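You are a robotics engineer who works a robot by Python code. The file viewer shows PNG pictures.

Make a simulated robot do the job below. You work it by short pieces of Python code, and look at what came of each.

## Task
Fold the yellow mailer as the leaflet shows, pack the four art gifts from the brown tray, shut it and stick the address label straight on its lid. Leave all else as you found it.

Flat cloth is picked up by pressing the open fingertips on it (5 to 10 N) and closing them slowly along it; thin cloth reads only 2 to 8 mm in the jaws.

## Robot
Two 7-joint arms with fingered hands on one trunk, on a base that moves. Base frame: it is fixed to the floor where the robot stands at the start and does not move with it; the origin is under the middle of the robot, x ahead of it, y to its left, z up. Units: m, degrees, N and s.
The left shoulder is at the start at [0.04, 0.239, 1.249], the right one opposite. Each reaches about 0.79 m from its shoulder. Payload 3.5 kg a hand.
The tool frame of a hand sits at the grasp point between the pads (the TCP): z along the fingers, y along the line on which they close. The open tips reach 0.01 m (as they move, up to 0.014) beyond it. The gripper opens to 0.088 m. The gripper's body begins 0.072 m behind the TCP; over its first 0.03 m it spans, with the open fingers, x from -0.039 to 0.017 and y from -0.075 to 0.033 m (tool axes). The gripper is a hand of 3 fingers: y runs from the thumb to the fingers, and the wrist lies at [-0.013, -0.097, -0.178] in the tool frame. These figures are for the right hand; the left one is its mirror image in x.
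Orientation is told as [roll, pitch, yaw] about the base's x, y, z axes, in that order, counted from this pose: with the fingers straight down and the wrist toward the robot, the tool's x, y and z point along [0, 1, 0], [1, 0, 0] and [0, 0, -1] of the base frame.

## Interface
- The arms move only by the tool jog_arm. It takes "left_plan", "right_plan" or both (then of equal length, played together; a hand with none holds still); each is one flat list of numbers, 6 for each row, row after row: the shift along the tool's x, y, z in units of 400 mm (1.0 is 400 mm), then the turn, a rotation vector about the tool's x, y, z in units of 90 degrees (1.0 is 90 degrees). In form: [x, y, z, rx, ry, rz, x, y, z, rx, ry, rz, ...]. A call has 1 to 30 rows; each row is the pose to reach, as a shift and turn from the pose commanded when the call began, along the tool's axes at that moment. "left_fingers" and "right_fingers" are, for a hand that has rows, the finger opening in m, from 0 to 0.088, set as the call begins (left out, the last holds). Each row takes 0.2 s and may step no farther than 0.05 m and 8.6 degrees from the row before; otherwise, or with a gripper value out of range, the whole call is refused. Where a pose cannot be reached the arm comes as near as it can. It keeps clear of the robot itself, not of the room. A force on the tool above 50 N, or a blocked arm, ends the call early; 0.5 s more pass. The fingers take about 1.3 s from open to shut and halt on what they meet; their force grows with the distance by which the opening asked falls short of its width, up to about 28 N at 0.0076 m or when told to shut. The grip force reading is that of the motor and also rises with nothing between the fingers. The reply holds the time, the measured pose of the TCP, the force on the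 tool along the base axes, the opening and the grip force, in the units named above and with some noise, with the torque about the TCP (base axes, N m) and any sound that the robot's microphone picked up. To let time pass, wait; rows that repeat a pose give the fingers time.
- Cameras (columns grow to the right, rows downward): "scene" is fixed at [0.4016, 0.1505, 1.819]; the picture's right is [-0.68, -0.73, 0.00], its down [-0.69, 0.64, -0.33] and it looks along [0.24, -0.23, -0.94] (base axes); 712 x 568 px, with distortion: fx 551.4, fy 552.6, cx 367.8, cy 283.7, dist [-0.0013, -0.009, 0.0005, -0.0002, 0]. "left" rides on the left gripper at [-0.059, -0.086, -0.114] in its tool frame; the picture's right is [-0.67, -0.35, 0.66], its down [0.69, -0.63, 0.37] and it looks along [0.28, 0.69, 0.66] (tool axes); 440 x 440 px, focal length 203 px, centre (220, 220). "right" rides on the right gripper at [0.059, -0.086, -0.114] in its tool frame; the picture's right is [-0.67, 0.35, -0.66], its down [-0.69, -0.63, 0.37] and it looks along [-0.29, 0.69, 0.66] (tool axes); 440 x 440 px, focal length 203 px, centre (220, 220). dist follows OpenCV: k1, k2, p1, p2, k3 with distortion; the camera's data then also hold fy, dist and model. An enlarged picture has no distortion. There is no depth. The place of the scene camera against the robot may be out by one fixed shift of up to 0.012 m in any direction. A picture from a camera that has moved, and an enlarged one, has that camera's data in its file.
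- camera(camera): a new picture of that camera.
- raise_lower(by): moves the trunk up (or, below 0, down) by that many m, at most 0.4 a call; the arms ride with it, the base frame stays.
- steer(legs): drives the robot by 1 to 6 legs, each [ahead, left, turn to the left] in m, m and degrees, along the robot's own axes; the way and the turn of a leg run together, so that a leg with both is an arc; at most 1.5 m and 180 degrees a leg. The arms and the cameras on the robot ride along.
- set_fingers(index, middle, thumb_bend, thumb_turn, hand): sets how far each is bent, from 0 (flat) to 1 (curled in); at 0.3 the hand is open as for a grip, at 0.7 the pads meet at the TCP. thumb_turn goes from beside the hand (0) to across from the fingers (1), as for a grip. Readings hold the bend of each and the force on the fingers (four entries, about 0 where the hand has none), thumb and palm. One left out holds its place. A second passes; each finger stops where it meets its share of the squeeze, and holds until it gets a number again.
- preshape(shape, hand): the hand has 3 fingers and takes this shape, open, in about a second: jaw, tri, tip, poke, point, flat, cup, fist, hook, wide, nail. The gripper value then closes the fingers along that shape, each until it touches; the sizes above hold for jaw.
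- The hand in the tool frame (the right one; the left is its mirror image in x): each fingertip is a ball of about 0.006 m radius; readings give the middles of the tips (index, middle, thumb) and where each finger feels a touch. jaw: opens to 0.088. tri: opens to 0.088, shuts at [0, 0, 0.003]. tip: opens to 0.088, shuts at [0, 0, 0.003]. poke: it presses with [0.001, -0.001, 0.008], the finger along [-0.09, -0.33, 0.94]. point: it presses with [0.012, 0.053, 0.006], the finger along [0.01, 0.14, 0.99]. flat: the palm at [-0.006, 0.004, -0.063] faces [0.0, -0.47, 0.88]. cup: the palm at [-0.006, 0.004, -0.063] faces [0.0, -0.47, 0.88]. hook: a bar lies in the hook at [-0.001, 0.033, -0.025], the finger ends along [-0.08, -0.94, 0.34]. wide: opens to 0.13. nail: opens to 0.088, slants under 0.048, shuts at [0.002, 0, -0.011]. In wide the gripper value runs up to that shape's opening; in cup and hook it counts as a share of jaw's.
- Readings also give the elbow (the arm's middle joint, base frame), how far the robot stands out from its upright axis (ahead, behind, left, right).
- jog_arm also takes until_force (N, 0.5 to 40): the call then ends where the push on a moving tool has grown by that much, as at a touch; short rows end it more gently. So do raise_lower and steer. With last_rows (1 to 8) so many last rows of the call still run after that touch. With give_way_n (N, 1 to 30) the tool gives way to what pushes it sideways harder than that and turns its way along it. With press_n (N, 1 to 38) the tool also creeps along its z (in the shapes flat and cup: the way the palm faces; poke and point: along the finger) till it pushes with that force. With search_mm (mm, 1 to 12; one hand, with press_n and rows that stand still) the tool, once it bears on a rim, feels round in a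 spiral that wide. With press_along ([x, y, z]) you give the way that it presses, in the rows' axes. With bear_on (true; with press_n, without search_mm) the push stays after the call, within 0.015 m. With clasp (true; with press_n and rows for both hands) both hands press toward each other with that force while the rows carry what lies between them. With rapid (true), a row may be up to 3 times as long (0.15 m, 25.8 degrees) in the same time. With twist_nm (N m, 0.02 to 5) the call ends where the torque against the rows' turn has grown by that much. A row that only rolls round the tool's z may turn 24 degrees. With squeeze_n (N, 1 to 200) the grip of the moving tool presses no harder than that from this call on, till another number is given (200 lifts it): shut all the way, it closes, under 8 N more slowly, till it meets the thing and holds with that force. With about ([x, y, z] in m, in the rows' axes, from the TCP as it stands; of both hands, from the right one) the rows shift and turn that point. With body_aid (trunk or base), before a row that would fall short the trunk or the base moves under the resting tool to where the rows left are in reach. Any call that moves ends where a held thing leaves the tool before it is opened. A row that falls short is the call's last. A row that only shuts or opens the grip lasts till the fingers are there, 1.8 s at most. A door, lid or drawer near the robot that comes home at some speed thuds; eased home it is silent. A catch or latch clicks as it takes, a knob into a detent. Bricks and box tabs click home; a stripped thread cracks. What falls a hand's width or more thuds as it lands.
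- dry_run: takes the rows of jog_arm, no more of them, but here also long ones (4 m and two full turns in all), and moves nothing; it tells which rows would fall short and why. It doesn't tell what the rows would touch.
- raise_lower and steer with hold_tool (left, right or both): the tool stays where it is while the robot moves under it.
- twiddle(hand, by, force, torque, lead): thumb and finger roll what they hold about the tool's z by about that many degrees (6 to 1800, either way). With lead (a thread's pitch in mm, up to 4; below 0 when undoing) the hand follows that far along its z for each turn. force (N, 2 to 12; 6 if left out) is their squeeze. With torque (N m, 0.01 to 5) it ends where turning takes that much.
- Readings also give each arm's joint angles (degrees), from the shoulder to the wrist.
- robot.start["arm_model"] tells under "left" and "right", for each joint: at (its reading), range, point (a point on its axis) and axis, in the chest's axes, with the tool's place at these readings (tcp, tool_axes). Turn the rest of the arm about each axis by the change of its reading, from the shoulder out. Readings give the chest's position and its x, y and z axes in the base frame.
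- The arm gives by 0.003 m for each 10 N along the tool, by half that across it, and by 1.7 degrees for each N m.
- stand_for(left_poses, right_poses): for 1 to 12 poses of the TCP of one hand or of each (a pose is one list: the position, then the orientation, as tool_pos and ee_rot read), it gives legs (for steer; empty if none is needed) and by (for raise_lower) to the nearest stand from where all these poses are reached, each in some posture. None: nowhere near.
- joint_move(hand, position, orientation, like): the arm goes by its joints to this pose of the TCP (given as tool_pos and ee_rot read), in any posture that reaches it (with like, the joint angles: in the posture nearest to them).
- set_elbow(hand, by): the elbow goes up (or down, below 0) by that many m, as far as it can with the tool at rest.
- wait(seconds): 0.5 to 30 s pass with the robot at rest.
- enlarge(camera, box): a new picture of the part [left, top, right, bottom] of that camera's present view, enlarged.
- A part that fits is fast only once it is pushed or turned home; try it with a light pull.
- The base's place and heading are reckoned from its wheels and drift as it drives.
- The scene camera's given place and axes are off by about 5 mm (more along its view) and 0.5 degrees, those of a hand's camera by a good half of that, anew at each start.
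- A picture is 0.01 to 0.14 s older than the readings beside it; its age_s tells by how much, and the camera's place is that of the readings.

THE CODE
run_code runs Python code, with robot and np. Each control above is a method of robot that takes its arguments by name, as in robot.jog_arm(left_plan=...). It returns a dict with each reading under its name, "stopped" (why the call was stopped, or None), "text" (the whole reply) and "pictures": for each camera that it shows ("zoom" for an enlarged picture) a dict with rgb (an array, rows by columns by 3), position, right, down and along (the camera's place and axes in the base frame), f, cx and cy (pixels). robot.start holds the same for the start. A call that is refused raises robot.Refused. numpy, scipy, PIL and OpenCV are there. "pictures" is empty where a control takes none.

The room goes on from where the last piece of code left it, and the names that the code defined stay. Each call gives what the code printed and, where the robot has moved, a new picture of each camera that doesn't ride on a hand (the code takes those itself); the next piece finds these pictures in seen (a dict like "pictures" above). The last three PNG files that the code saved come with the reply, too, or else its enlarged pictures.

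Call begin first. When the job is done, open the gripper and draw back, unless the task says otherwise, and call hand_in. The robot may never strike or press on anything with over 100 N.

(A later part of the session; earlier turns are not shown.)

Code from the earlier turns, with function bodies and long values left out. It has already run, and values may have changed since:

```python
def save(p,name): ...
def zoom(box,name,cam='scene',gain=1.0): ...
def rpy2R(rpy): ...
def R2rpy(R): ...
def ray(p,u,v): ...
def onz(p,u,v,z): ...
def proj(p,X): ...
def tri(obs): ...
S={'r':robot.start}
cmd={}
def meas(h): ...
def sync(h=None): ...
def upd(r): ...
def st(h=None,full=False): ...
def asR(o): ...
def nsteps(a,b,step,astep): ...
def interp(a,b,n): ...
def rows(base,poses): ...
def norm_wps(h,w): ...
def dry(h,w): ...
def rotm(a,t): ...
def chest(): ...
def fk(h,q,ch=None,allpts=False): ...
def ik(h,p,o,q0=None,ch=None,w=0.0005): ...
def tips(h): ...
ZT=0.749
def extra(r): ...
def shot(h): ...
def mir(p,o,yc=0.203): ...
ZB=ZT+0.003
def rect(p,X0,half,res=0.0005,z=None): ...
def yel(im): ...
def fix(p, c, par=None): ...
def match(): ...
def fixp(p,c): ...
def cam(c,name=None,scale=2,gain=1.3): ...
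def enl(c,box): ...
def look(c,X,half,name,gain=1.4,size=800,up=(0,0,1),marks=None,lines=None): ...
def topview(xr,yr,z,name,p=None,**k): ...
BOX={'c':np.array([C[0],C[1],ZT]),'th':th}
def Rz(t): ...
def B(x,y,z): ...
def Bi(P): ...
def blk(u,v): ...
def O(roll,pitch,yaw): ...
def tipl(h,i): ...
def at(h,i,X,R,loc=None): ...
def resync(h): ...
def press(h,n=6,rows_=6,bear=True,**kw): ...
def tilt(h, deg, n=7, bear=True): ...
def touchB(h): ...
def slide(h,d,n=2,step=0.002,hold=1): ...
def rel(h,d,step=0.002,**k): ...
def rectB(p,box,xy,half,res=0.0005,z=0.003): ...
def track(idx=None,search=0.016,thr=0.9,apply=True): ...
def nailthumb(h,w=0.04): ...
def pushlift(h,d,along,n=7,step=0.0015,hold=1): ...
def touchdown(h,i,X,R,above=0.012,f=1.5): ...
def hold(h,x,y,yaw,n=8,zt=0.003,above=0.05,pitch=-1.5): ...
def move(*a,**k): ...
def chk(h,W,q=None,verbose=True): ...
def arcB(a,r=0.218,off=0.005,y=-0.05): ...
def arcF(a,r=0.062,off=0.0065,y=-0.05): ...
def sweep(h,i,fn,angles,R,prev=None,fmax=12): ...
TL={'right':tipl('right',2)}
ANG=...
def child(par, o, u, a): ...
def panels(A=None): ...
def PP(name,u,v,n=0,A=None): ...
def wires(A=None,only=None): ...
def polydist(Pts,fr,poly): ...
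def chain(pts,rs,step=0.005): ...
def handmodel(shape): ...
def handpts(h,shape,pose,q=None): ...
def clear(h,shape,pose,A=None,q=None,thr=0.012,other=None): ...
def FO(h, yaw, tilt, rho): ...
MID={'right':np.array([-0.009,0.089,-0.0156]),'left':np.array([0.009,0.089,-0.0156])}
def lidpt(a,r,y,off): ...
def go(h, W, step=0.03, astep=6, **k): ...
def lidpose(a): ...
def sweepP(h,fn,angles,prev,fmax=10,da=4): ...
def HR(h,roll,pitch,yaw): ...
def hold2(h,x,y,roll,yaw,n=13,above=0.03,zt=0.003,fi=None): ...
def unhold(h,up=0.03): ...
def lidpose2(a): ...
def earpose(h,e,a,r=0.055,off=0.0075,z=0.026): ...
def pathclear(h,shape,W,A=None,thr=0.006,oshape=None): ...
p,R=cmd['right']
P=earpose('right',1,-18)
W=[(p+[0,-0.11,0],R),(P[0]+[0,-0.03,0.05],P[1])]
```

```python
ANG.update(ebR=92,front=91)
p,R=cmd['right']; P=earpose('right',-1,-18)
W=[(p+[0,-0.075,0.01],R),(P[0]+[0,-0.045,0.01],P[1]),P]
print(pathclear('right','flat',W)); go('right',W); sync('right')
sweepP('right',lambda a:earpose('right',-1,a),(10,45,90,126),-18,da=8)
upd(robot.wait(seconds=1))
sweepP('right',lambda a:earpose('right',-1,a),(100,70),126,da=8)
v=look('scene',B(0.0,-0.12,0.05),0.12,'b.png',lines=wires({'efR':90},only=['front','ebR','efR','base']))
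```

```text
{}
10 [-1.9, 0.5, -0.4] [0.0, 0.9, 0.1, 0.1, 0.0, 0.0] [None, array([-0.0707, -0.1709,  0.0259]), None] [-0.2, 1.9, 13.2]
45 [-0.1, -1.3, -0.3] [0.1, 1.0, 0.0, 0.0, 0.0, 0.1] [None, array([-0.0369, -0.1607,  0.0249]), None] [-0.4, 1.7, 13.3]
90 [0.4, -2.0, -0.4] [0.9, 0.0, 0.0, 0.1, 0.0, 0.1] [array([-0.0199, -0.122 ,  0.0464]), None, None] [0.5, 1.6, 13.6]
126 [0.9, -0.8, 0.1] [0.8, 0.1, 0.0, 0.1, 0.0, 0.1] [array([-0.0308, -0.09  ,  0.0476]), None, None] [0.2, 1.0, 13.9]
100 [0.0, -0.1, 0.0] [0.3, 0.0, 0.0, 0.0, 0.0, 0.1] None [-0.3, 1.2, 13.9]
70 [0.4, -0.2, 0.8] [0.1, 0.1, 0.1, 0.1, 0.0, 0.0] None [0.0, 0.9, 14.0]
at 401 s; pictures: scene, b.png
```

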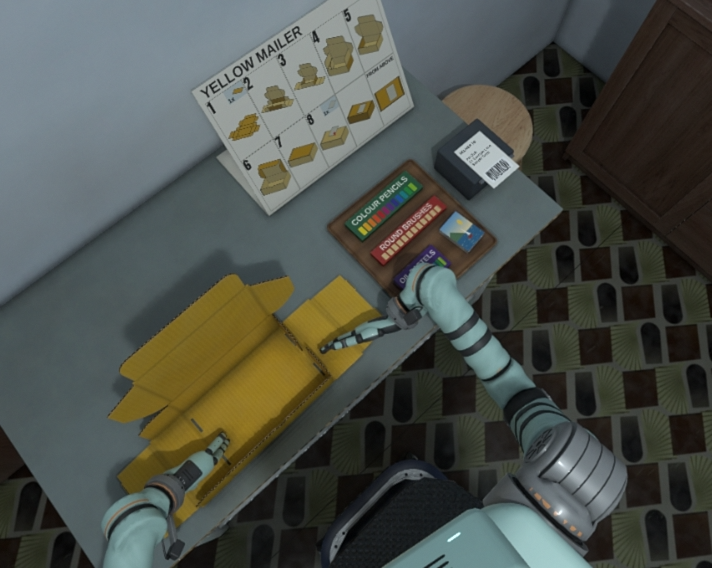

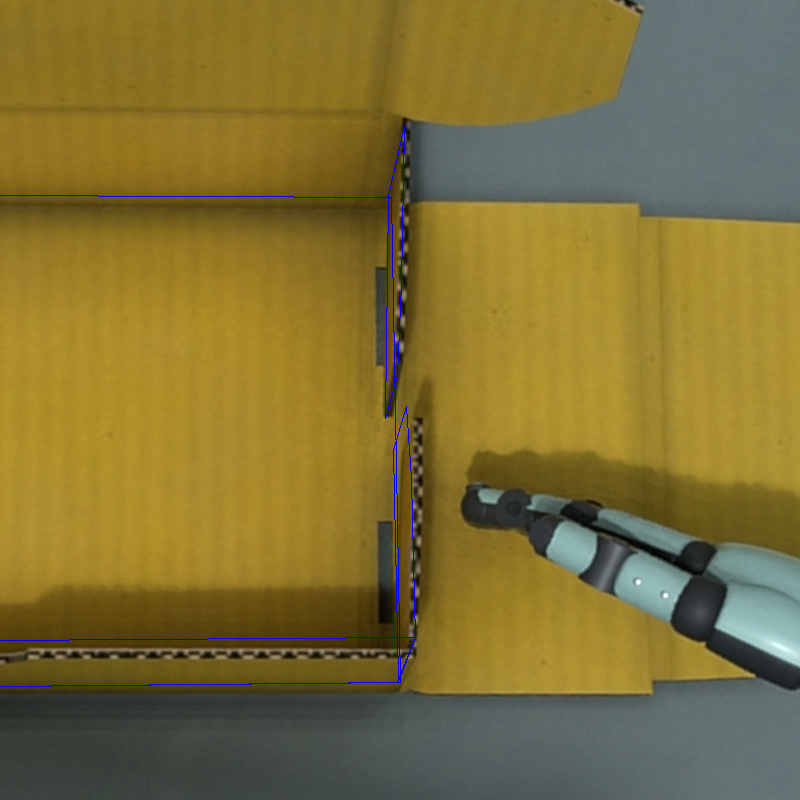

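```python
sweepP('right',lambda a:earpose('right',-1,a),(133,),70,da=8)
upd(robot.wait(seconds=1))
sweepP('right',lambda a:earpose('right',-1,a),(70,),133,da=8)
ANG.update(efR=92,front=88)
p,R=cmd['right']; go('right',[(p+[0,-0.07,0.05],R)])
v=look('scene',B(0.0,-0.12,0.05),0.12,'a.png',lines=wires(only=['front','ebR','efR','base']))
upd(robot.preshape(shape='jaw',hand='right')); sync('right')
unhold('left',0.03)
p,R=cmd['left']; W=[(p+[0.01,0.13,0.04],R)]; print(pathclear('left','jaw',W)); go('left',W)
Rh=HR('right',0,-1.5,90)
W=[(B(-0.01,-0.18,0.11),Rh),(B(-0.01,-0.02,0.11),Rh),(B(-0.01,-0.02,0.012),Rh)]
print(pathclear('right','jaw',W,thr=0.012)); chk('right',W)
```

```text
133 [-0.3, -1.4, 0.1] [0.6, 0.4, 0.0, 0.1, 0.1, 0.0] [array([-0.0354, -0.083 ,  0.0466]), None, None] [-0.2, 0.6, 14.0]
70 [-0.2, 0.4, 0.0] [0.0, 0.1, 0.0, 0.0, 0.1, 0.0] None [0.7, 1.7, 14.1]
!! off left 0.0062 0.5
{}
{(2, 'thumb', 'base'): 0, (2, 'middle', 'base'): 1, (2, 'thumb', 'table'): 2, (2, 'index', 'base'): 2, (2, 'middle', 'table'): 3, (2, 'index', 'table'): 4}
[0.643 0.02  0.859] [  45.   24.    3.   99.  128. -147.    5.] 0.0 0.0
[0.64  0.18  0.859] [  52.   12.  -14.   96.  104. -127.    4.] 0.0 0.0
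[0.64  0.18  0.761] [  43.    8.  -14.   89.   89. -115.  -16.] 0.0 0.0
at 415 s; pictures: scene, a.png
```

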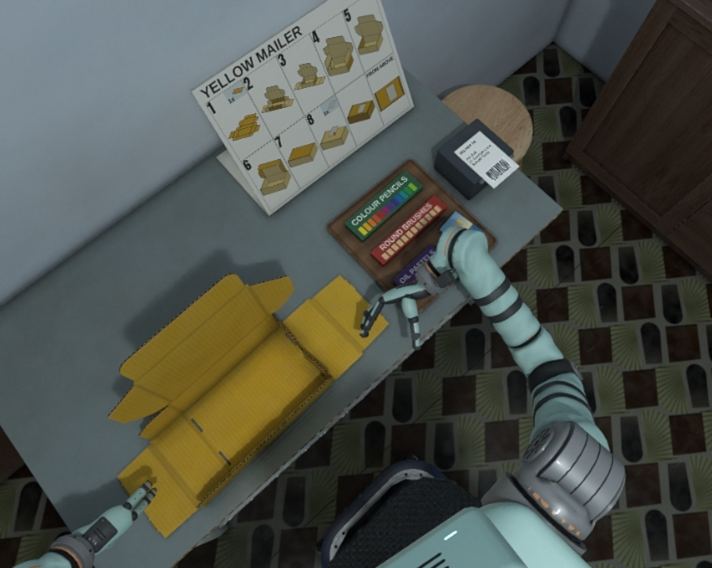

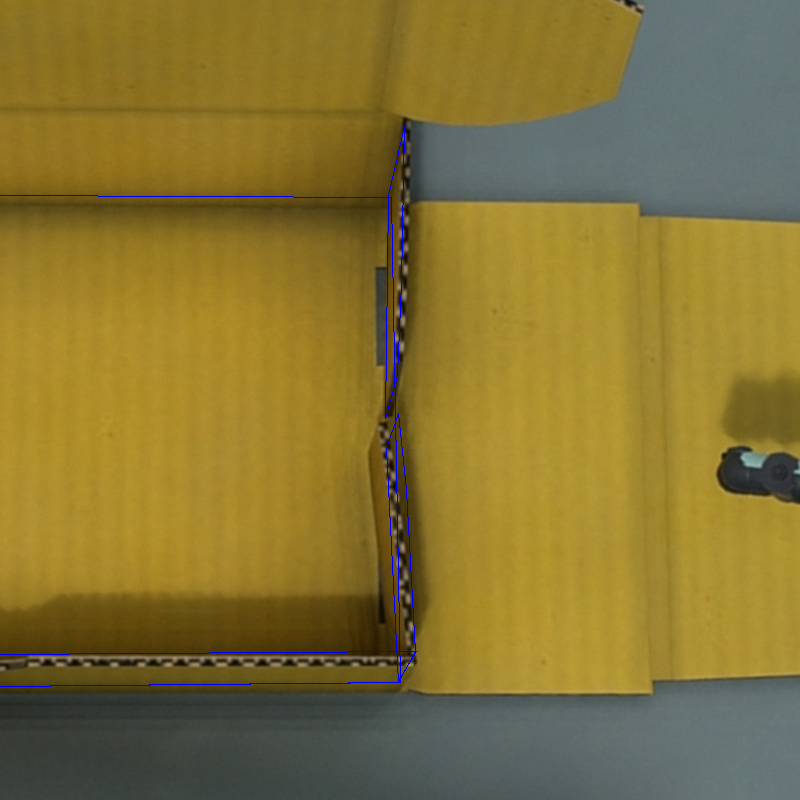

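```python
ANG.update(efR=96,front=86)
go('right',W[:2]); hold2('right',-0.01,-0.02,0,90,n=11,above=0.06)
upd(robot.preshape(shape='flat',hand='left')); sync('left')
track(idx=[0,1,2,3,9,10,11,12,21,22])
P=earpose('left',1,-18); p,R=cmd['left']
W=[(P[0]+[-0.03,0.06,0.05],P[1]),(P[0]+[0,0.04,0.01],P[1]),P]
print(pathclear('left','flat',W,oshape='jaw'))
for a in (60,126): print(clear('left','flat',earpose('left',1,a),{'ebL':a},other=handpts('right','jaw',meas('right'))))
go('left',W); sync('left')
sweepP('left',lambda a:earpose('left',1,a),(10,45,90,126),-18,da=8)
upd(robot.wait(seconds=1))
sweepP('left',lambda a:earpose('left',1,a),(100,70),126,da=8)
v=look('scene',B(0.0,0.12,0.05),0.12,'b.png',lines=wires({'ebL':90},only=['front','ebL','efL','base']))
```

```text
[]
right pos [0.6396 0.178  0.7605] rot [-0.5, -1.9, 91.1] F [1.1, -2.6, 12.5] w 0.0803 gf 0.0 ff [0.0, 9.8, 0.1, 0.0, 2.6, 0.0]
pitch -1.2 [array([-0.0143,  0.0271,  0.0112]), array([-0.0006,  0.028 ,  0.0102]), array([-0.0099, -0.0721,  0.0094])]
track n 7 inl 6 shift [-0.0014 -0.0011] deg -0.32738430240924776
[0.648  0.1992 0.749 ] 0.7948962678315157
{}
[(-2, 'index', 'ebL'), (0, 'middle', 'ebL')]
[(0, 'middle', 'ebL'), (3, 'index', 'ebL')]
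10 [1.6, 0.2, -0.1] [0.2, 0.4, 0.1, 0.0, 0.0, 0.0] [None, array([0.0712, 0.1748, 0.0262]), None] [0.9, -1.5, 11.1]
45 [1.7, 0.0, 0.0] [1.1, 0.0, 0.0, 0.0, 0.0, 0.0] [array([0.0391, 0.1612, 0.0483]), None, None] [1.6, -0.4, 11.2]
90 [0.2, 0.2, 0.0] [0.7, 0.0, 0.0, 0.0, 0.0, 0.0] [array([0.0231, 0.1227, 0.0489]), None, None] [0.5, -1.1, 9.7]
126 [0.4, 0.4, -0.3] [0.0, 0.8, 0.0, 0.1, 0.0, 0.0] [None, array([0.0312, 0.0868, 0.0257]), None] [1.2, -0.5, 10.2]
100 [0.0, 0.3, 0.4] [0.0, 0.2, 0.0, 0.0, 0.0, 0.0] None [1.1, -0.9, 10.7]
70 [0.1, -0.1, 0.0] [0.1, 0.1, 0.1, 0.0, 0.0, 0.0] None [0.3, -1.2, 10.2]
at 444 s; pictures: scene, b.png
```

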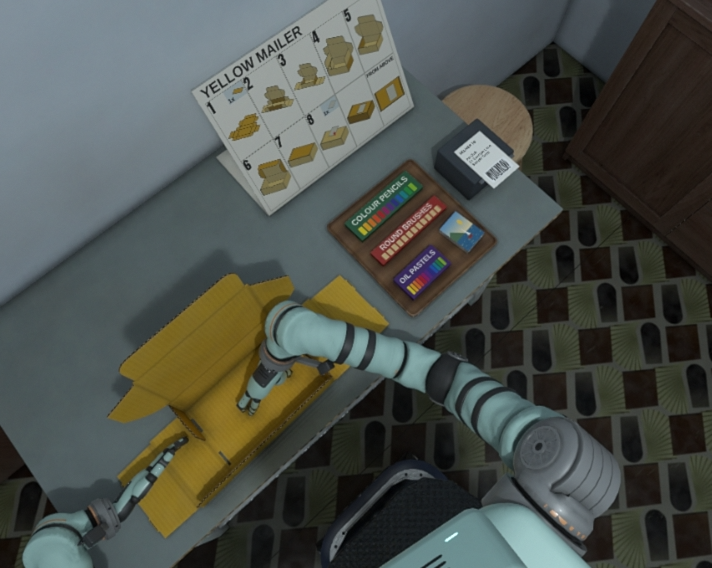

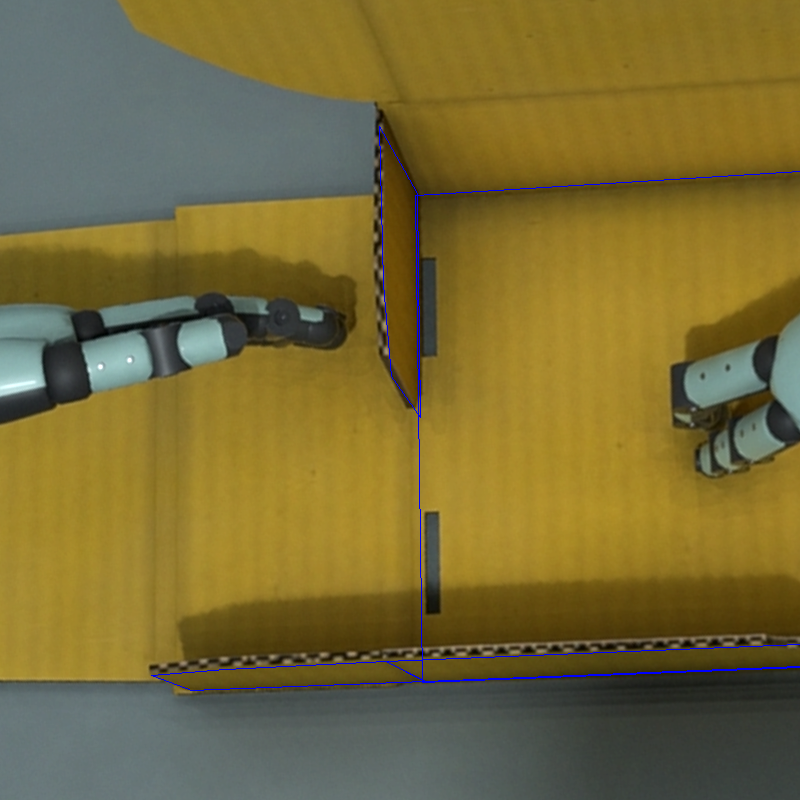

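```python
sweepP('left',lambda a:earpose('left',1,a),(130,),70,da=8)
upd(robot.wait(seconds=0.5))
sweepP('left',lambda a:earpose('left',1,a),(70,),130,da=8)
ANG.update(ebL=93)
p,R=cmd['left']; P=earpose('left',-1,-18)
W=[(p+[0,0.075,0.01],R),(P[0]+[0,0.045,0.01],P[1]),P]
print(pathclear('left','flat',W)); go('left',W); sync('left')
sweepP('left',lambda a:earpose('left',-1,a),(10,45,90,130),-18,da=8)
upd(robot.wait(seconds=1))
sweepP('left',lambda a:earpose('left',-1,a),(70,),130,da=8)
ANG.update(efL=93)
p,R=cmd['left']; go('left',[(p+[0,0.08,0.02],R)])
v=look('scene',B(0.0,0.12,0.05),0.12,'a.png',lines=wires(only=['front','back','ebL','efL','base']))
v=look('left',B(0.0,0.10,0.05),0.12,'b.png',lines=wires(only=['front','back','ebL','efL','base','lid']))
```

```text
130 [0.1, 1.4, -0.6] [0.0, 0.9, 0.1, 0.2, 0.0, 0.1] [None, array([0.0345, 0.0857, 0.0256]), None] [1.0, -0.9, 10.1]
70 [0.1, 0.2, -0.7] [0.1, 0.0, 0.0, 0.0, 0.0, 0.0] None [1.0, -0.8, 11.0]
{}
10 [-0.6, 0.1, -0.4] [0.0, 0.8, 0.0, 0.0, 0.0, 0.0] [None, array([-0.0713,  0.1722,  0.0274]), None] [1.4, -1.5, 10.6]
45 [-1.3, 0.9, 0.1] [0.0, 1.0, 0.1, 0.0, 0.1, 0.0] [None, array([-0.0374,  0.1612,  0.0273]), None] [-1.1, -0.8, 10.3]
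90 [0.1, 1.5, -0.3] [0.9, 0.0, 0.1, 0.0, 0.0, 0.1] [array([-0.0261,  0.1213,  0.0469]), None, None] [0.1, -1.4, 10.5]
130 [0.3, -1.0, 0.2] [0.7, 0.0, 0.1, 0.0, 0.1, 0.1] [array([-0.0329,  0.0881,  0.0454]), None, None] [1.4, -0.6, 10.6]
70 [-0.4, 0.4, -0.2] [0.0, 0.0, 0.1, 0.0, 0.1, 0.0] None [0.0, -1.1, 11.9]
at 467 s; pictures: scene, a.png, b.png
```

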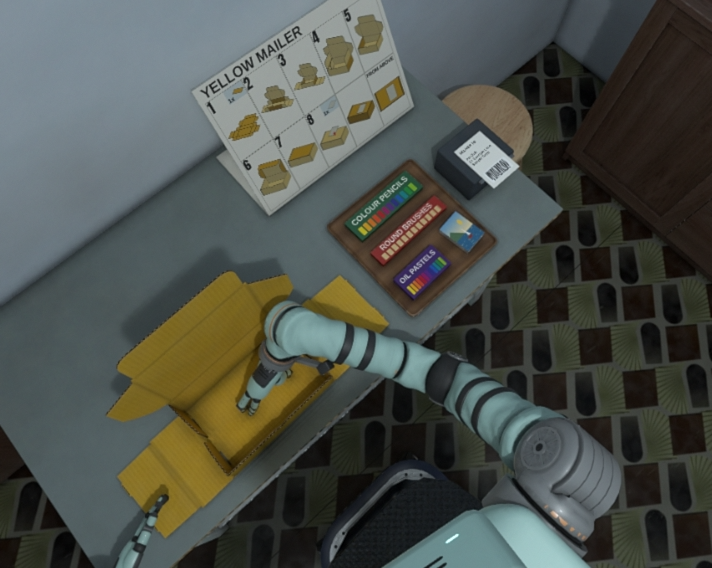

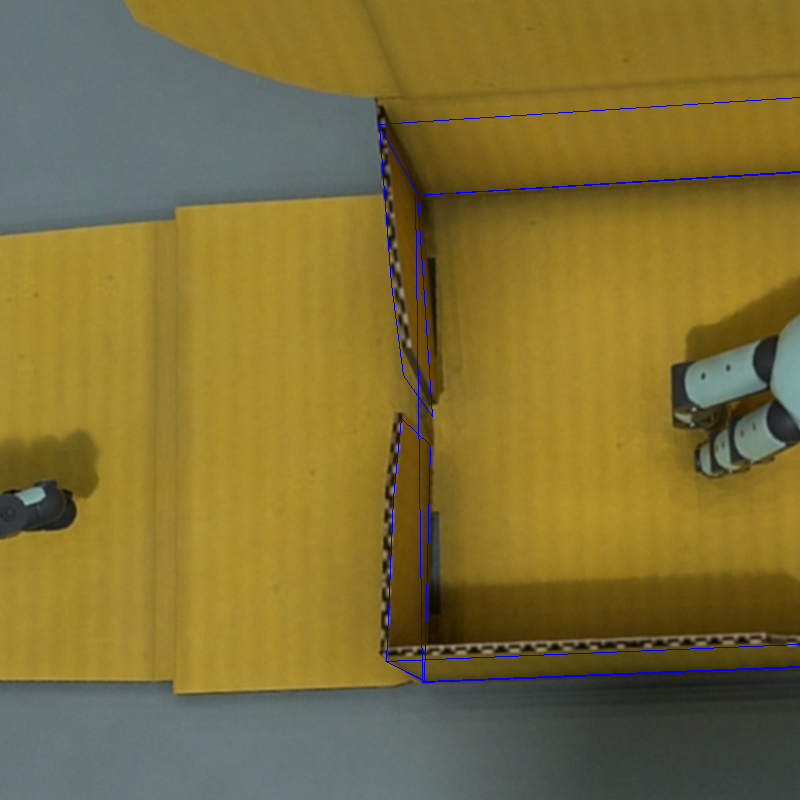

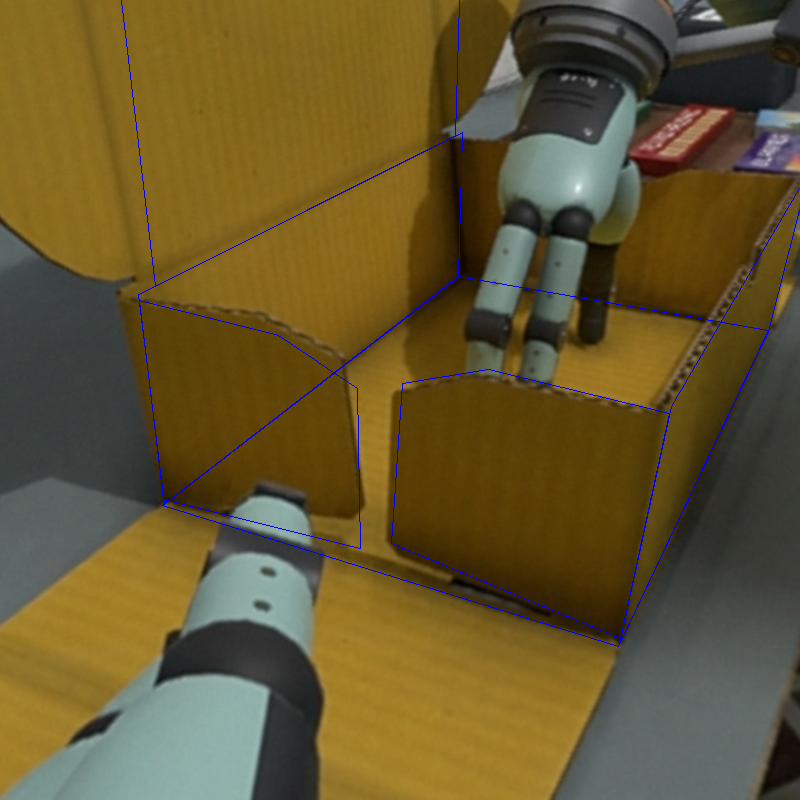

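```python
ANG.update(back=84,front=87,ebL=94,efL=92)
unhold('right',0.10)
p,R=cmd['right']; go('right',[(B(-0.01,-0.22,0.12),R)])
p,R=cmd['left']; go('left',[(p+[0,0.02,0.06],R)])
upd(robot.preshape(shape='poke',hand='left')); upd(robot.preshape(shape='poke',hand='right')); sync()
RL=O(0,-12,-40);RR=O(0,-12,40)
WL=[at('left',0,B(0.02,0.27,0.06),RL),at('left',0,B(0.09,0.25,0.04),RL)]; WR=[at('right',0,B(0.02,-0.27,0.07),RR),at('right',0,B(0.09,-0.25,0.04),RR)]
print(pathclear('left','poke',WL,thr=0.015),pathclear('right','poke',WR,thr=0.015))
go('left',WL); go('right',WR); sync()
track(idx=[0,1,2,3,4,5,6,7,9,10,11,12,19,20,21,22])
touchdown('left',0,B(0.09,0.25,0.006),RL); touchdown('right',0,B(0.09,-0.25,0.006),RR)
topview([0.45,0.85],[-0.15,0.55],ZB,'a.png',res=0.0007)
```

```text
{} {}
track n 4 inl 4 shift [0. 0.] deg -0.03223012558246349
[0.648  0.1992 0.749 ] 0.7626661422490522
left down [0.0876 0.2483 0.008 ] [0.9, -0.7, -1.2] [0.0, 0.1, 0.0, 0.0, 0.0, 0.1] True
right down [ 0.0912 -0.2493  0.0084] [0.0, 0.0, 0.3] [0.1, 0.1, 0.0, 0.0, 0.1, 0.0] True
at 489 s; pictures: scene, a.png
```

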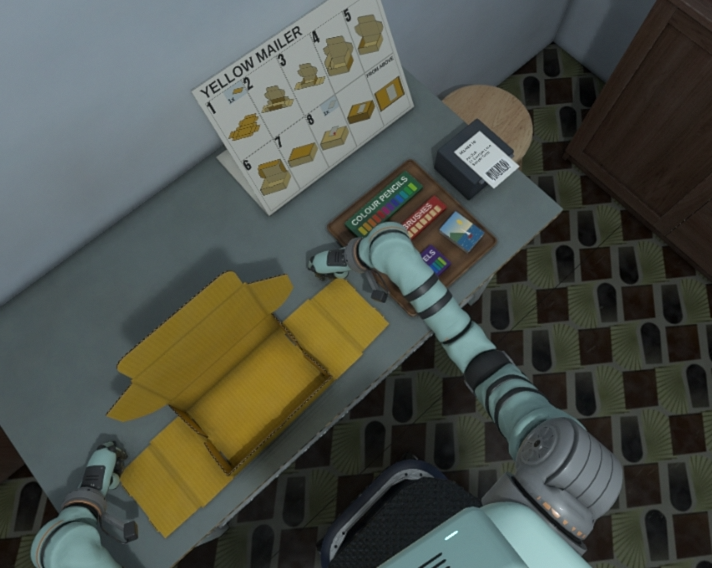

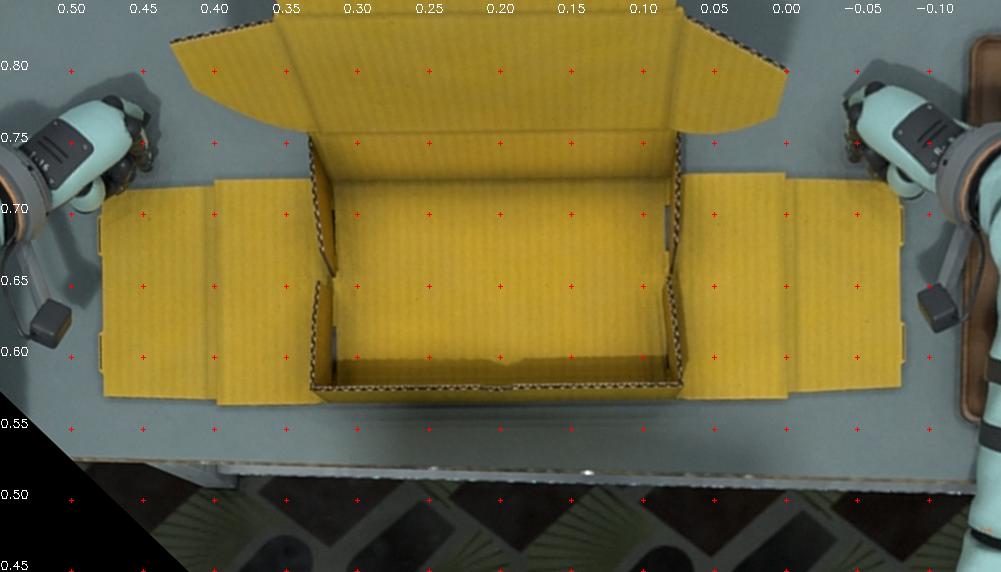

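```python
def table_x(y): return 0.5172+0.0268*y
old=dict(BOX); BOX['c']=np.array([0.572,0.1992,ZT]); BOX['th']=np.radians(-1.5)
tl=B(0.0775,0.25,0)-tips('left')[0]; tr=B(0.0775,-0.25,0)-tips('right')[0]; tl[2]=tr[2]=0; print(tl,tr)
move(left=(cmd['left'][0]+tl,None),right=(cmd['right'][0]+tr,None),step=0.005,press_n=1.5)
move(left=(cmd['left'][0]+[0.01,0.0,0.01],None),right=(cmd['right'][0]+[0.01,0.0,0.01],None),step=0.005,quiet=True)
move(left=(cmd['left'][0]+[0.0,0.03,0.06],None),right=(cmd['right'][0]+[0.0,-0.02,0.06],None),quiet=True); sync()
v=look('scene',B(0.0,0.0,0.03),0.32,'a.png',lines=wires(),size=1100)
```

```text
[-0.0798 -0.0007  0.    ] [-0.0997 -0.0039  0.    ]
left pos [0.6553 0.451  0.7579] rot [0.5, -12.3, -39.3] F [0.9, 0.5, 1.9] w 0.0 gf 0.1 ff [2.5, 0.0, 0.0, 0.0, 0.1, 0.0]
right pos [ 0.6426 -0.0539  0.7575] rot [0.0, -12.2, 40.7] F [1.4, 0.7, 0.6] w 0.0 gf 0.0 ff [1.6, 0.0, 0.1, 0.0, 0.1, 0.1]
at 495 s; pictures: scene, a.png
```

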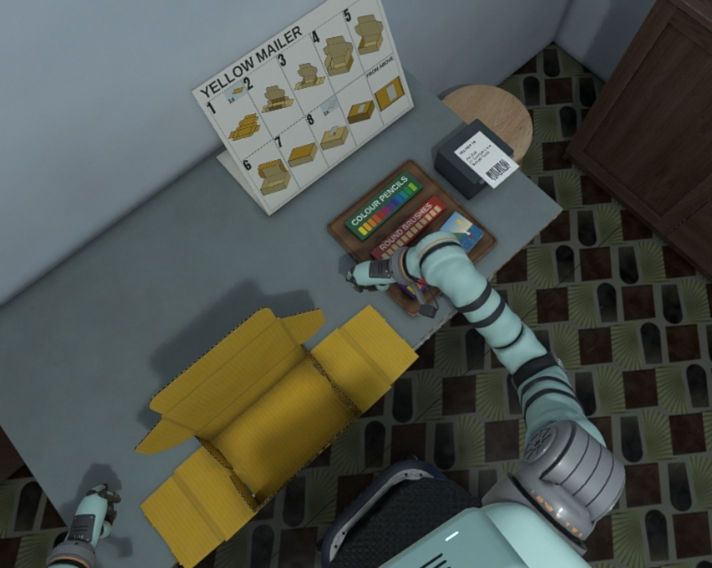

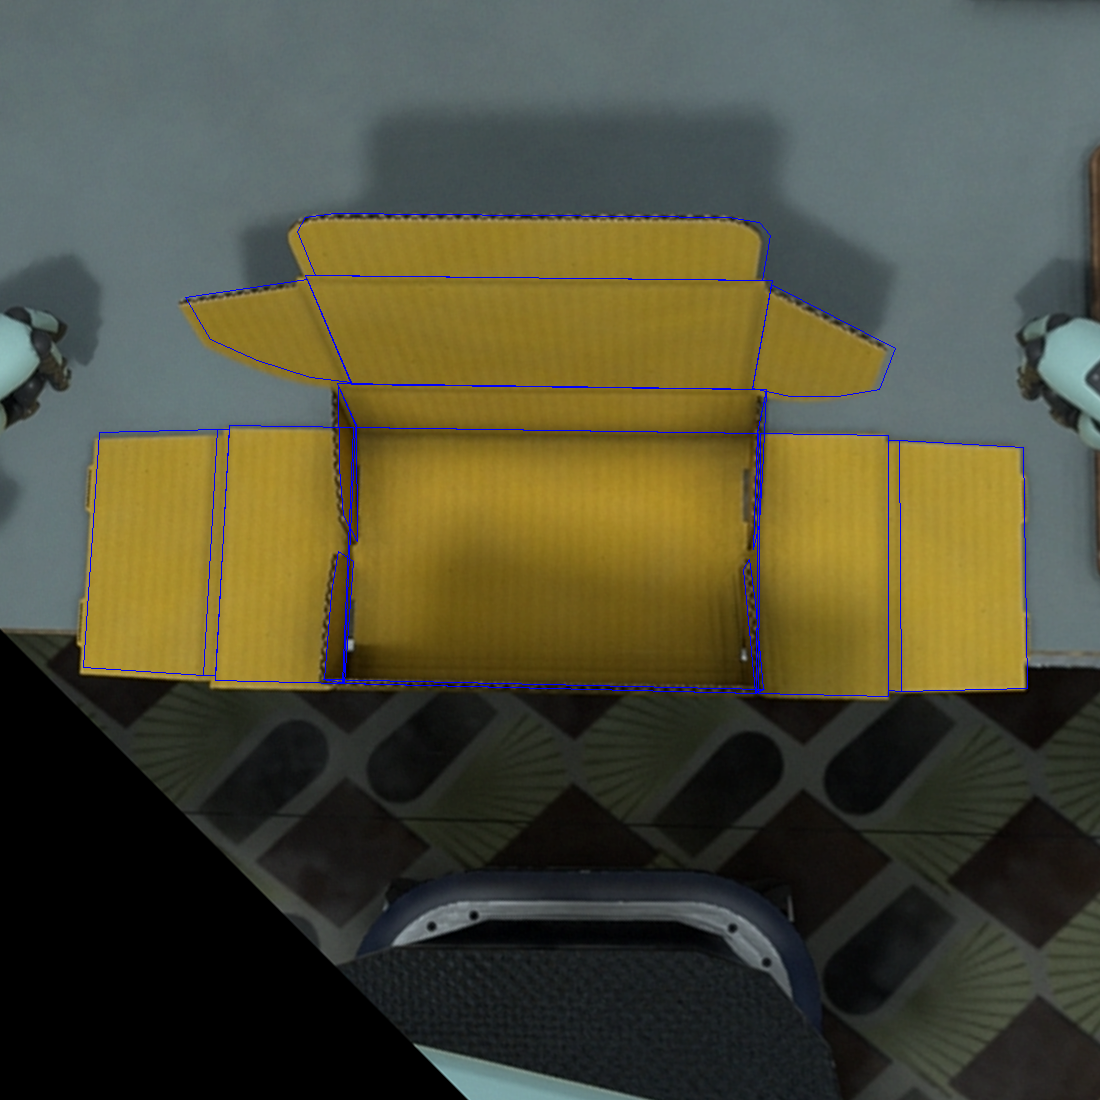

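```python
track(idx=[9,10,11,12,19,20,21,22],thr=0.85)
upd(robot.preshape(shape='jaw',hand='right')); sync('right')
nailthumb('left'); TL['left']=tipl('left',2)
Rh=HR('right',0,-1.5,90)
W=[(B(-0.01,-0.24,0.11),Rh),(B(-0.005,-0.02,0.11),Rh)]
print(pathclear('right','jaw',W,thr=0.012)); go('right',W)
hold2('right',-0.005,-0.02,0,90,n=11,above=0.06)
def sidept(h,s,x=None,r=0.145,off=0.0065):
    t=1 if h=='left' else -1
    if x is None: x=np.interp(s,[0,8,25],[-0.064,-0.064,-0.04])
    if s<=90:
        a=np.radians(s); y=0.123+r*np.cos(a)+off*np.sin(a); z=0.003+r*np.sin(a)-off*np.cos(a)
    else:
        a=np.radians(s-90); rr=r-0.077; y=0.123-rr*np.sin(a)+off*np.cos(a); z=0.080+rr*np.cos(a)+off*np.sin(a)
    return B(x,t*y,z)
def hookpose(h,s):
    t=1 if h=='left' else -1
    return at(h,2,sidept(h,s,r=np.interp(s,[0,60,90],[0.145,0.141,0.138])),O(0,np.interp(s,[0,90,140],[-15,-15,-15]),-t*85),loc=TL[h])
q=None
for s in(0,10,30,60,90,115,135):
    P=hookpose('left',s); q,e,ea=ik('left',*P,q0=q); A={'sideL':min(s,90),'sp1L':max(0,s-90)}
    print(s,np.round(q),round(e,4),clear('left','nt',P,A,q=q,other=handpts('right','jaw',meas('right'),q=S['r']['right_joint angles'])))
```

```text
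track n 3 inl 3 shift [-0.0023  0.0019] deg 0.3728787530966837
[0.5698 0.2011 0.749 ] -1.1271212469033165
[[-0.0085, 0.0733, -0.0153], [0.0091, 0.0547, -0.0065], [-0.0009, -0.0267, -0.0121]] [0.1, 0.27, 0.38, 1.0]
{}
[]
right pos [0.5641 0.1806 0.76  ] rot [-0.2, -1.4, 89.0] F [0.3, -2.4, 10.2] w 0.0795 gf 0.1 ff [0.0, 9.2, 0.0, 0.1, 1.5, 0.0]
pitch -0.8 [array([-0.0109,  0.0297,  0.01  ]), array([0.0033, 0.0286, 0.0093]), array([-0.0053, -0.0711,  0.009 ])]
0 [   7.   32.    7.  111.  120. -111.  -34.] 0.0 [(-2, 'thumb', 'inL')]
10 [   8.   35.    7.  114.  123. -111.  -30.] 0.0 [(0, 'thumb', 'inL')]
30 [  15.   39.    5.  116.  125. -109.  -21.] 0.0 [(0, 'thumb', 'inL')]
60 [  23.   41.    0.  124.  124. -106.   -8.] 0.0 [(-1, 'thumb', 'inL')]
90 [  31.   35.   -9.  128.  114. -104.    3.] 0.0 [(-1, 'thumb', 'inL')]
115 [  33.   32.  -13.  128.  110. -104.    6.] 0.0 [(-1, 'thumb', 'inL')]
135 [  33.   29.  -16.  127.  105. -104.    6.] 0.0 [(-1, 'thumb', 'inL')]
at 511 s; pictures: scene, 538_zoom.png
```

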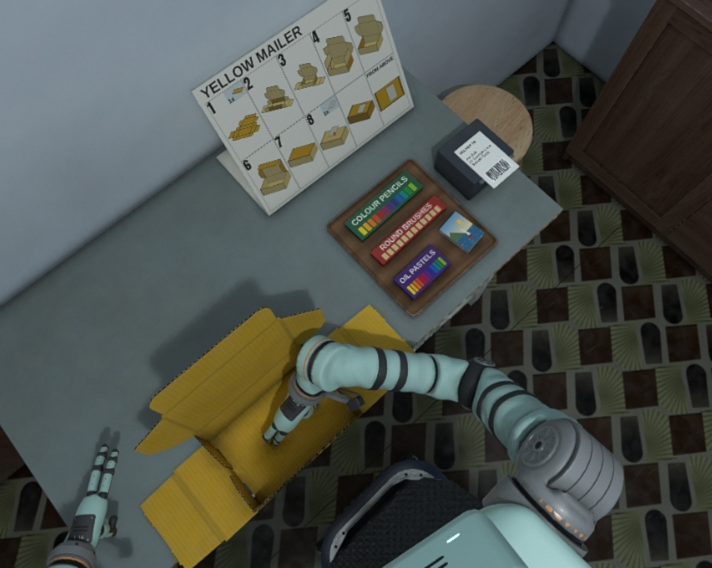

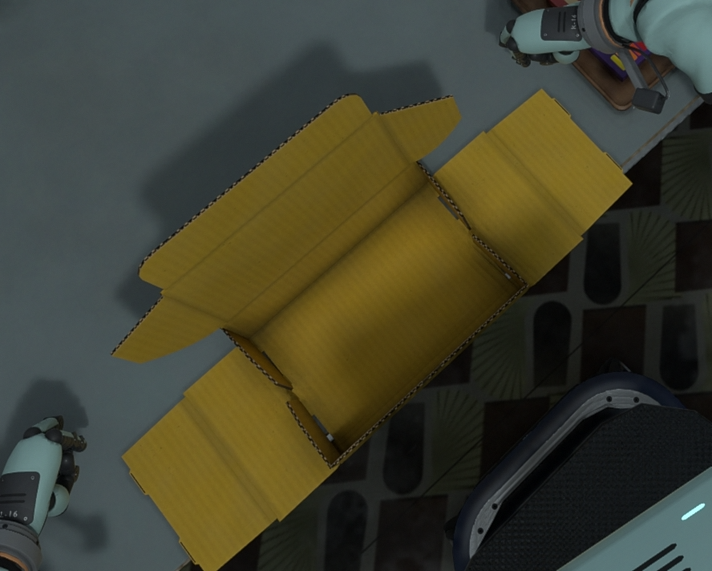

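```python
Rk=O(0,-15,-85)
W=[at('left',2,B(-0.03,0.33,0.08),Rk,loc=TL['left']),at('left',2,B(-0.072,0.305,0.03),Rk,loc=TL['left'])]
print(pathclear('left','nt',W)); go('left',W); sync('left')
go('left',[at('left',2,B(-0.07,0.305,-0.010),Rk,loc=TL['left'])],step=0.01,until_force=3)
go('left',[at('left',2,B(-0.065,0.268,-0.010),Rk,loc=TL['left'])],step=0.005,until_force=3)
print([Bi(t) for t in tips('left')],S['r']['left_finger forces'])
v=look('left',B(-0.06,0.27,0.0),0.05,'a.png',marks=tips('left'),lines=wires(only=['inL']))
sweepP('left',lambda s:hookpose('left',s),(4,12,28,45),-1,da=4)
v=look('left',B(-0.0,0.18,0.07),0.12,'b.png',marks=tips('left'),lines=wires({'sideL':45},only=['inL','sideL']))
```

```text
{}
[array([-0.0624,  0.1675,  0.0229]), array([-0.0439,  0.1598,  0.0212]), array([-0.0649,  0.27  , -0.0118])] [0.1, 0.0, 0.0, 0.1, 0.0, 0.1]
4 [0.5, 0.5, 0.2] [0.0, 0.0, 0.0, 0.1, 0.4, 0.0] None [-0.9, -0.9, 10.7]
12 [-1.1, 1.6, 0.0] [0.0, 0.0, 0.0, 0.0, 1.9, 0.0] [None, None, array([-0.0516,  0.2789,  0.0349])] [-0.8, -3.4, 11.5]
28 [-0.6, 1.0, -1.6] [0.1, 0.0, 0.0, 0.1, 1.1, 0.1] [None, None, array([-0.0392,  0.249 ,  0.0667])] [1.6, -1.0, 10.2]
45 [0.3, 0.1, -0.3] [0.0, 0.0, 0.0, 0.1, 1.0, 0.1] [None, None, array([-0.0389,  0.2239,  0.1004])] [1.4, -2.0, 11.6]
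at 526 s; pictures: scene, a.png, b.png
```

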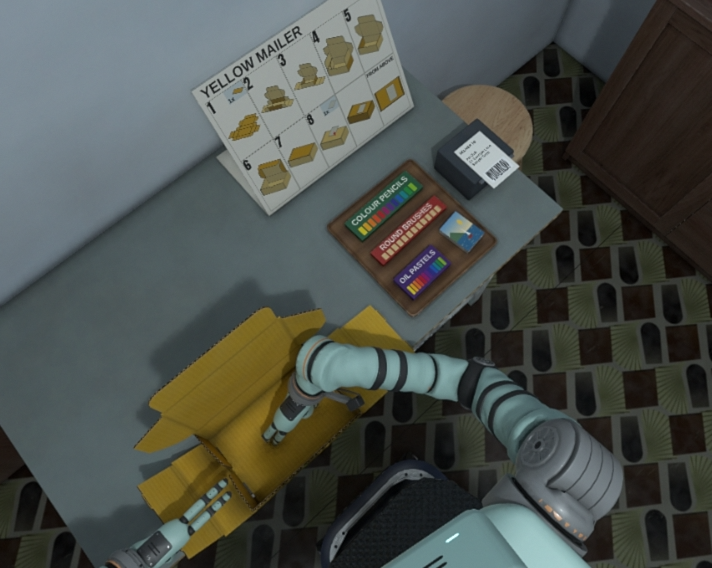

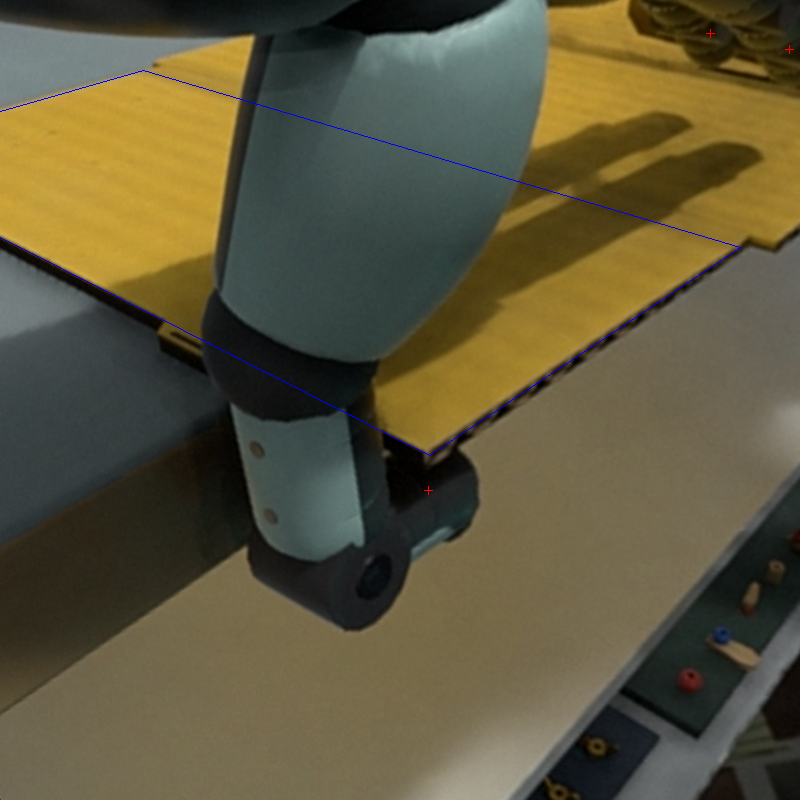

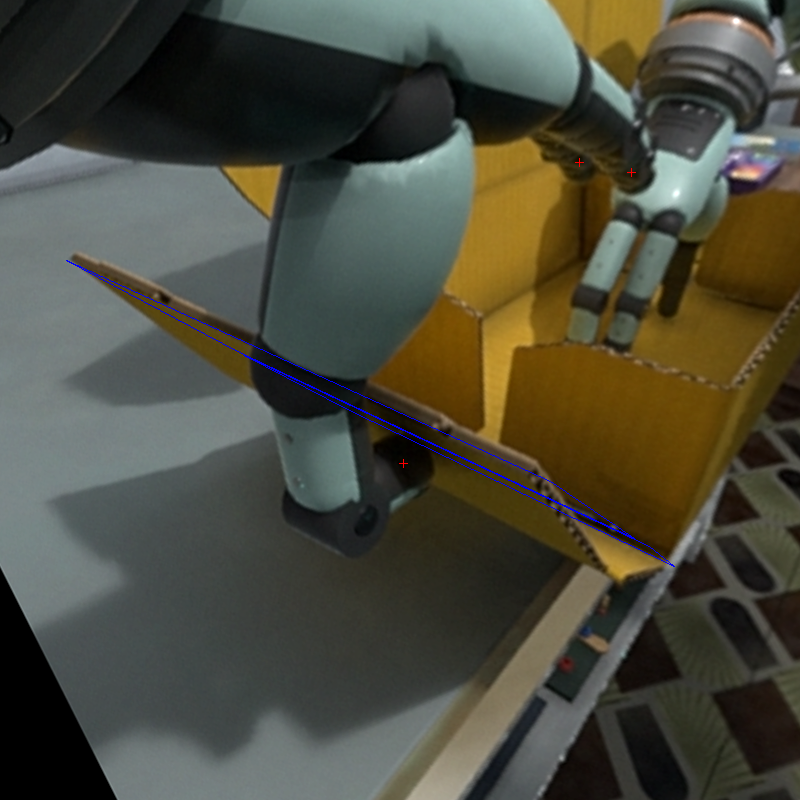

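```python
sweepP('left',lambda s:hookpose('left',s),(70,90,110,130),45,da=5)
v=look('right',B(0.0,0.11,0.07),0.11,'a.png',marks=tips('left'),lines=wires({'sideL':90,'sp1L':20,'sp2L':20},only=['inL','sideL']))
v=look('left',B(-0.02,0.12,0.07),0.10,'b.png',marks=tips('left'),lines=wires({'sideL':90,'sp1L':20,'sp2L':20},only=['inL','sideL']))
```

```text
70 [0.0, 0.7, -0.1] [0.0, 0.0, 0.0, 0.0, 0.8, 0.1] [None, None, array([-0.0386,  0.1728,  0.1295])] [2.5, -0.2, 10.6]
90 [0.2, 0.5, 0.7] [0.1, 0.1, 0.0, 0.0, 0.8, 0.0] [None, None, array([-0.0349,  0.124 ,  0.1341])] [2.3, 1.0, 11.0]
110 [0.6, 2.3, 0.3] [0.0, 0.0, 0.1, 0.1, 1.6, 0.0] [None, None, array([-0.035 ,  0.1041,  0.1315])] [2.2, -1.8, 11.8]
130 [-0.6, 2.1, 1.5] [0.0, 0.1, 0.0, 0.1, 2.4, 0.0] [None, None, array([-0.0348,  0.0833,  0.1227])] [2.0, -0.1, 11.4]
at 536 s; pictures: scene, a.png, b.png
```

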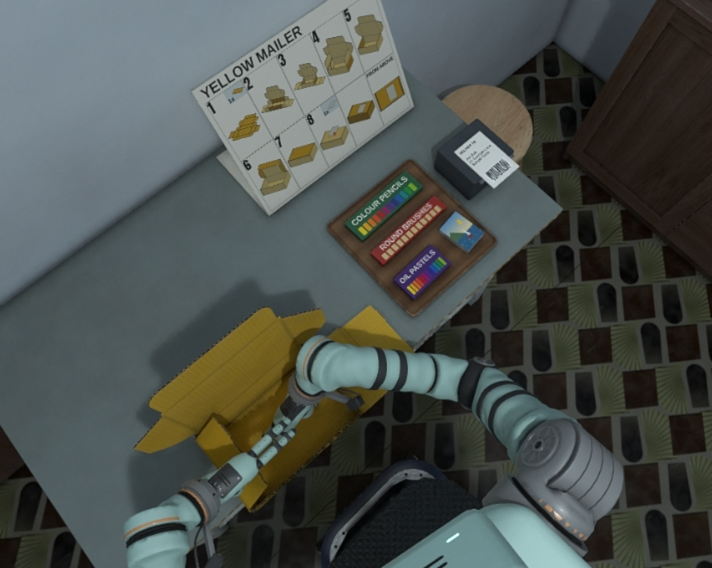

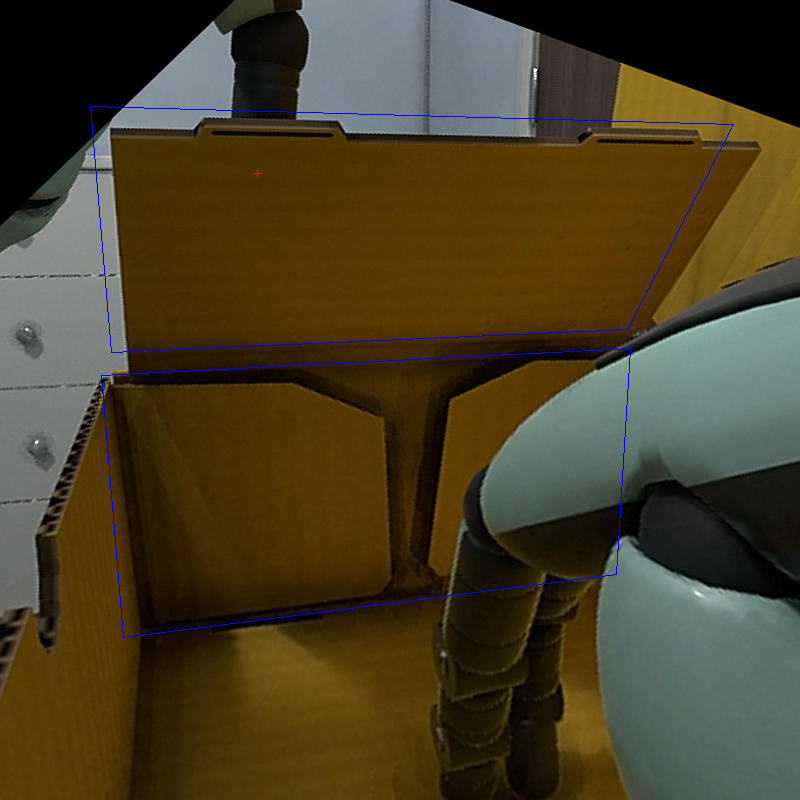

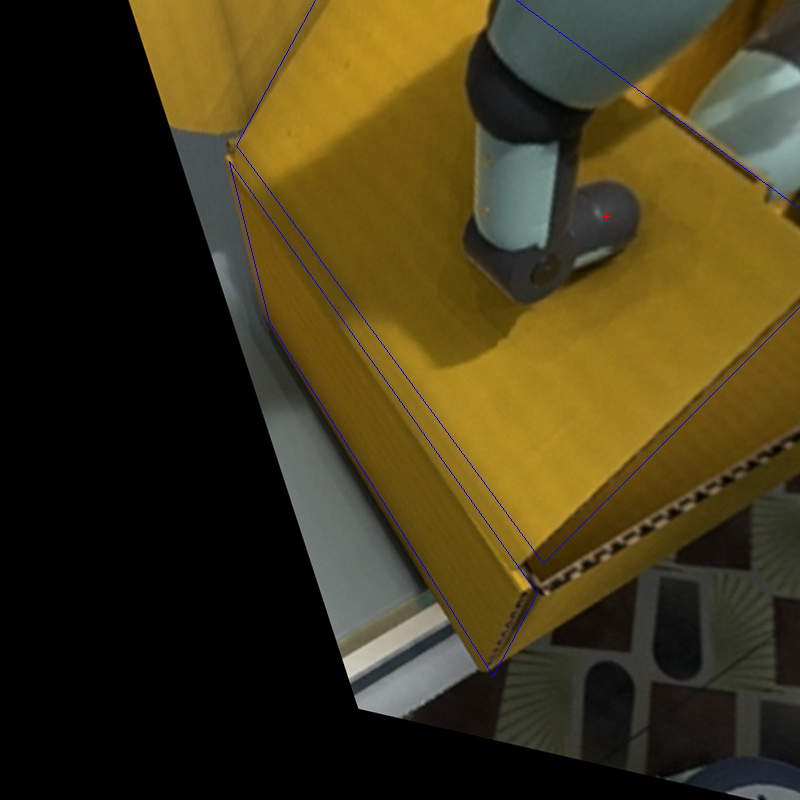

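```python
upd(robot.wait(seconds=1))
sweepP('left',lambda s:hookpose('left',s),(100,80,65,55,45),130,da=6)
v=look('right',B(0.0,0.14,0.07),0.13,'a.png',marks=tips('left'),lines=wires({'sideL':55,'sp1L':8,'sp2L':8},only=['inL','sideL','front','back']))
v=look('scene',B(0.0,0.10,0.05),0.16,'b.png',marks=tips('left'),lines=wires({'sideL':55,'sp1L':8,'sp2L':8},only=['inL','sideL','front','back']))
```

```text
100 [-0.3, -0.1, 0.1] [0.0, 0.1, 0.0, 0.0, 0.4, 0.1] [None, None, array([-0.0354,  0.1145,  0.1344])] [1.5, -0.4, 11.7]
80 [0.5, 0.6, -0.2] [0.0, 0.1, 0.1, 0.0, 0.2, 0.0] None [2.0, -0.1, 10.7]
65 [0.5, -0.7, -0.7] [0.0, 0.0, 0.1, 0.0, 0.1, 0.1] None [1.5, -1.3, 11.8]
55 [0.7, -0.3, 0.1] [0.0, 0.1, 0.0, 0.1, 0.0, 0.0] None [2.5, -0.8, 10.9]
45 [-0.4, -0.1, 0.8] [0.2, 0.1, 0.0, 0.0, 0.1, 0.0] None [1.4, -1.3, 11.2]
at 548 s; pictures: scene, a.png, b.png
```

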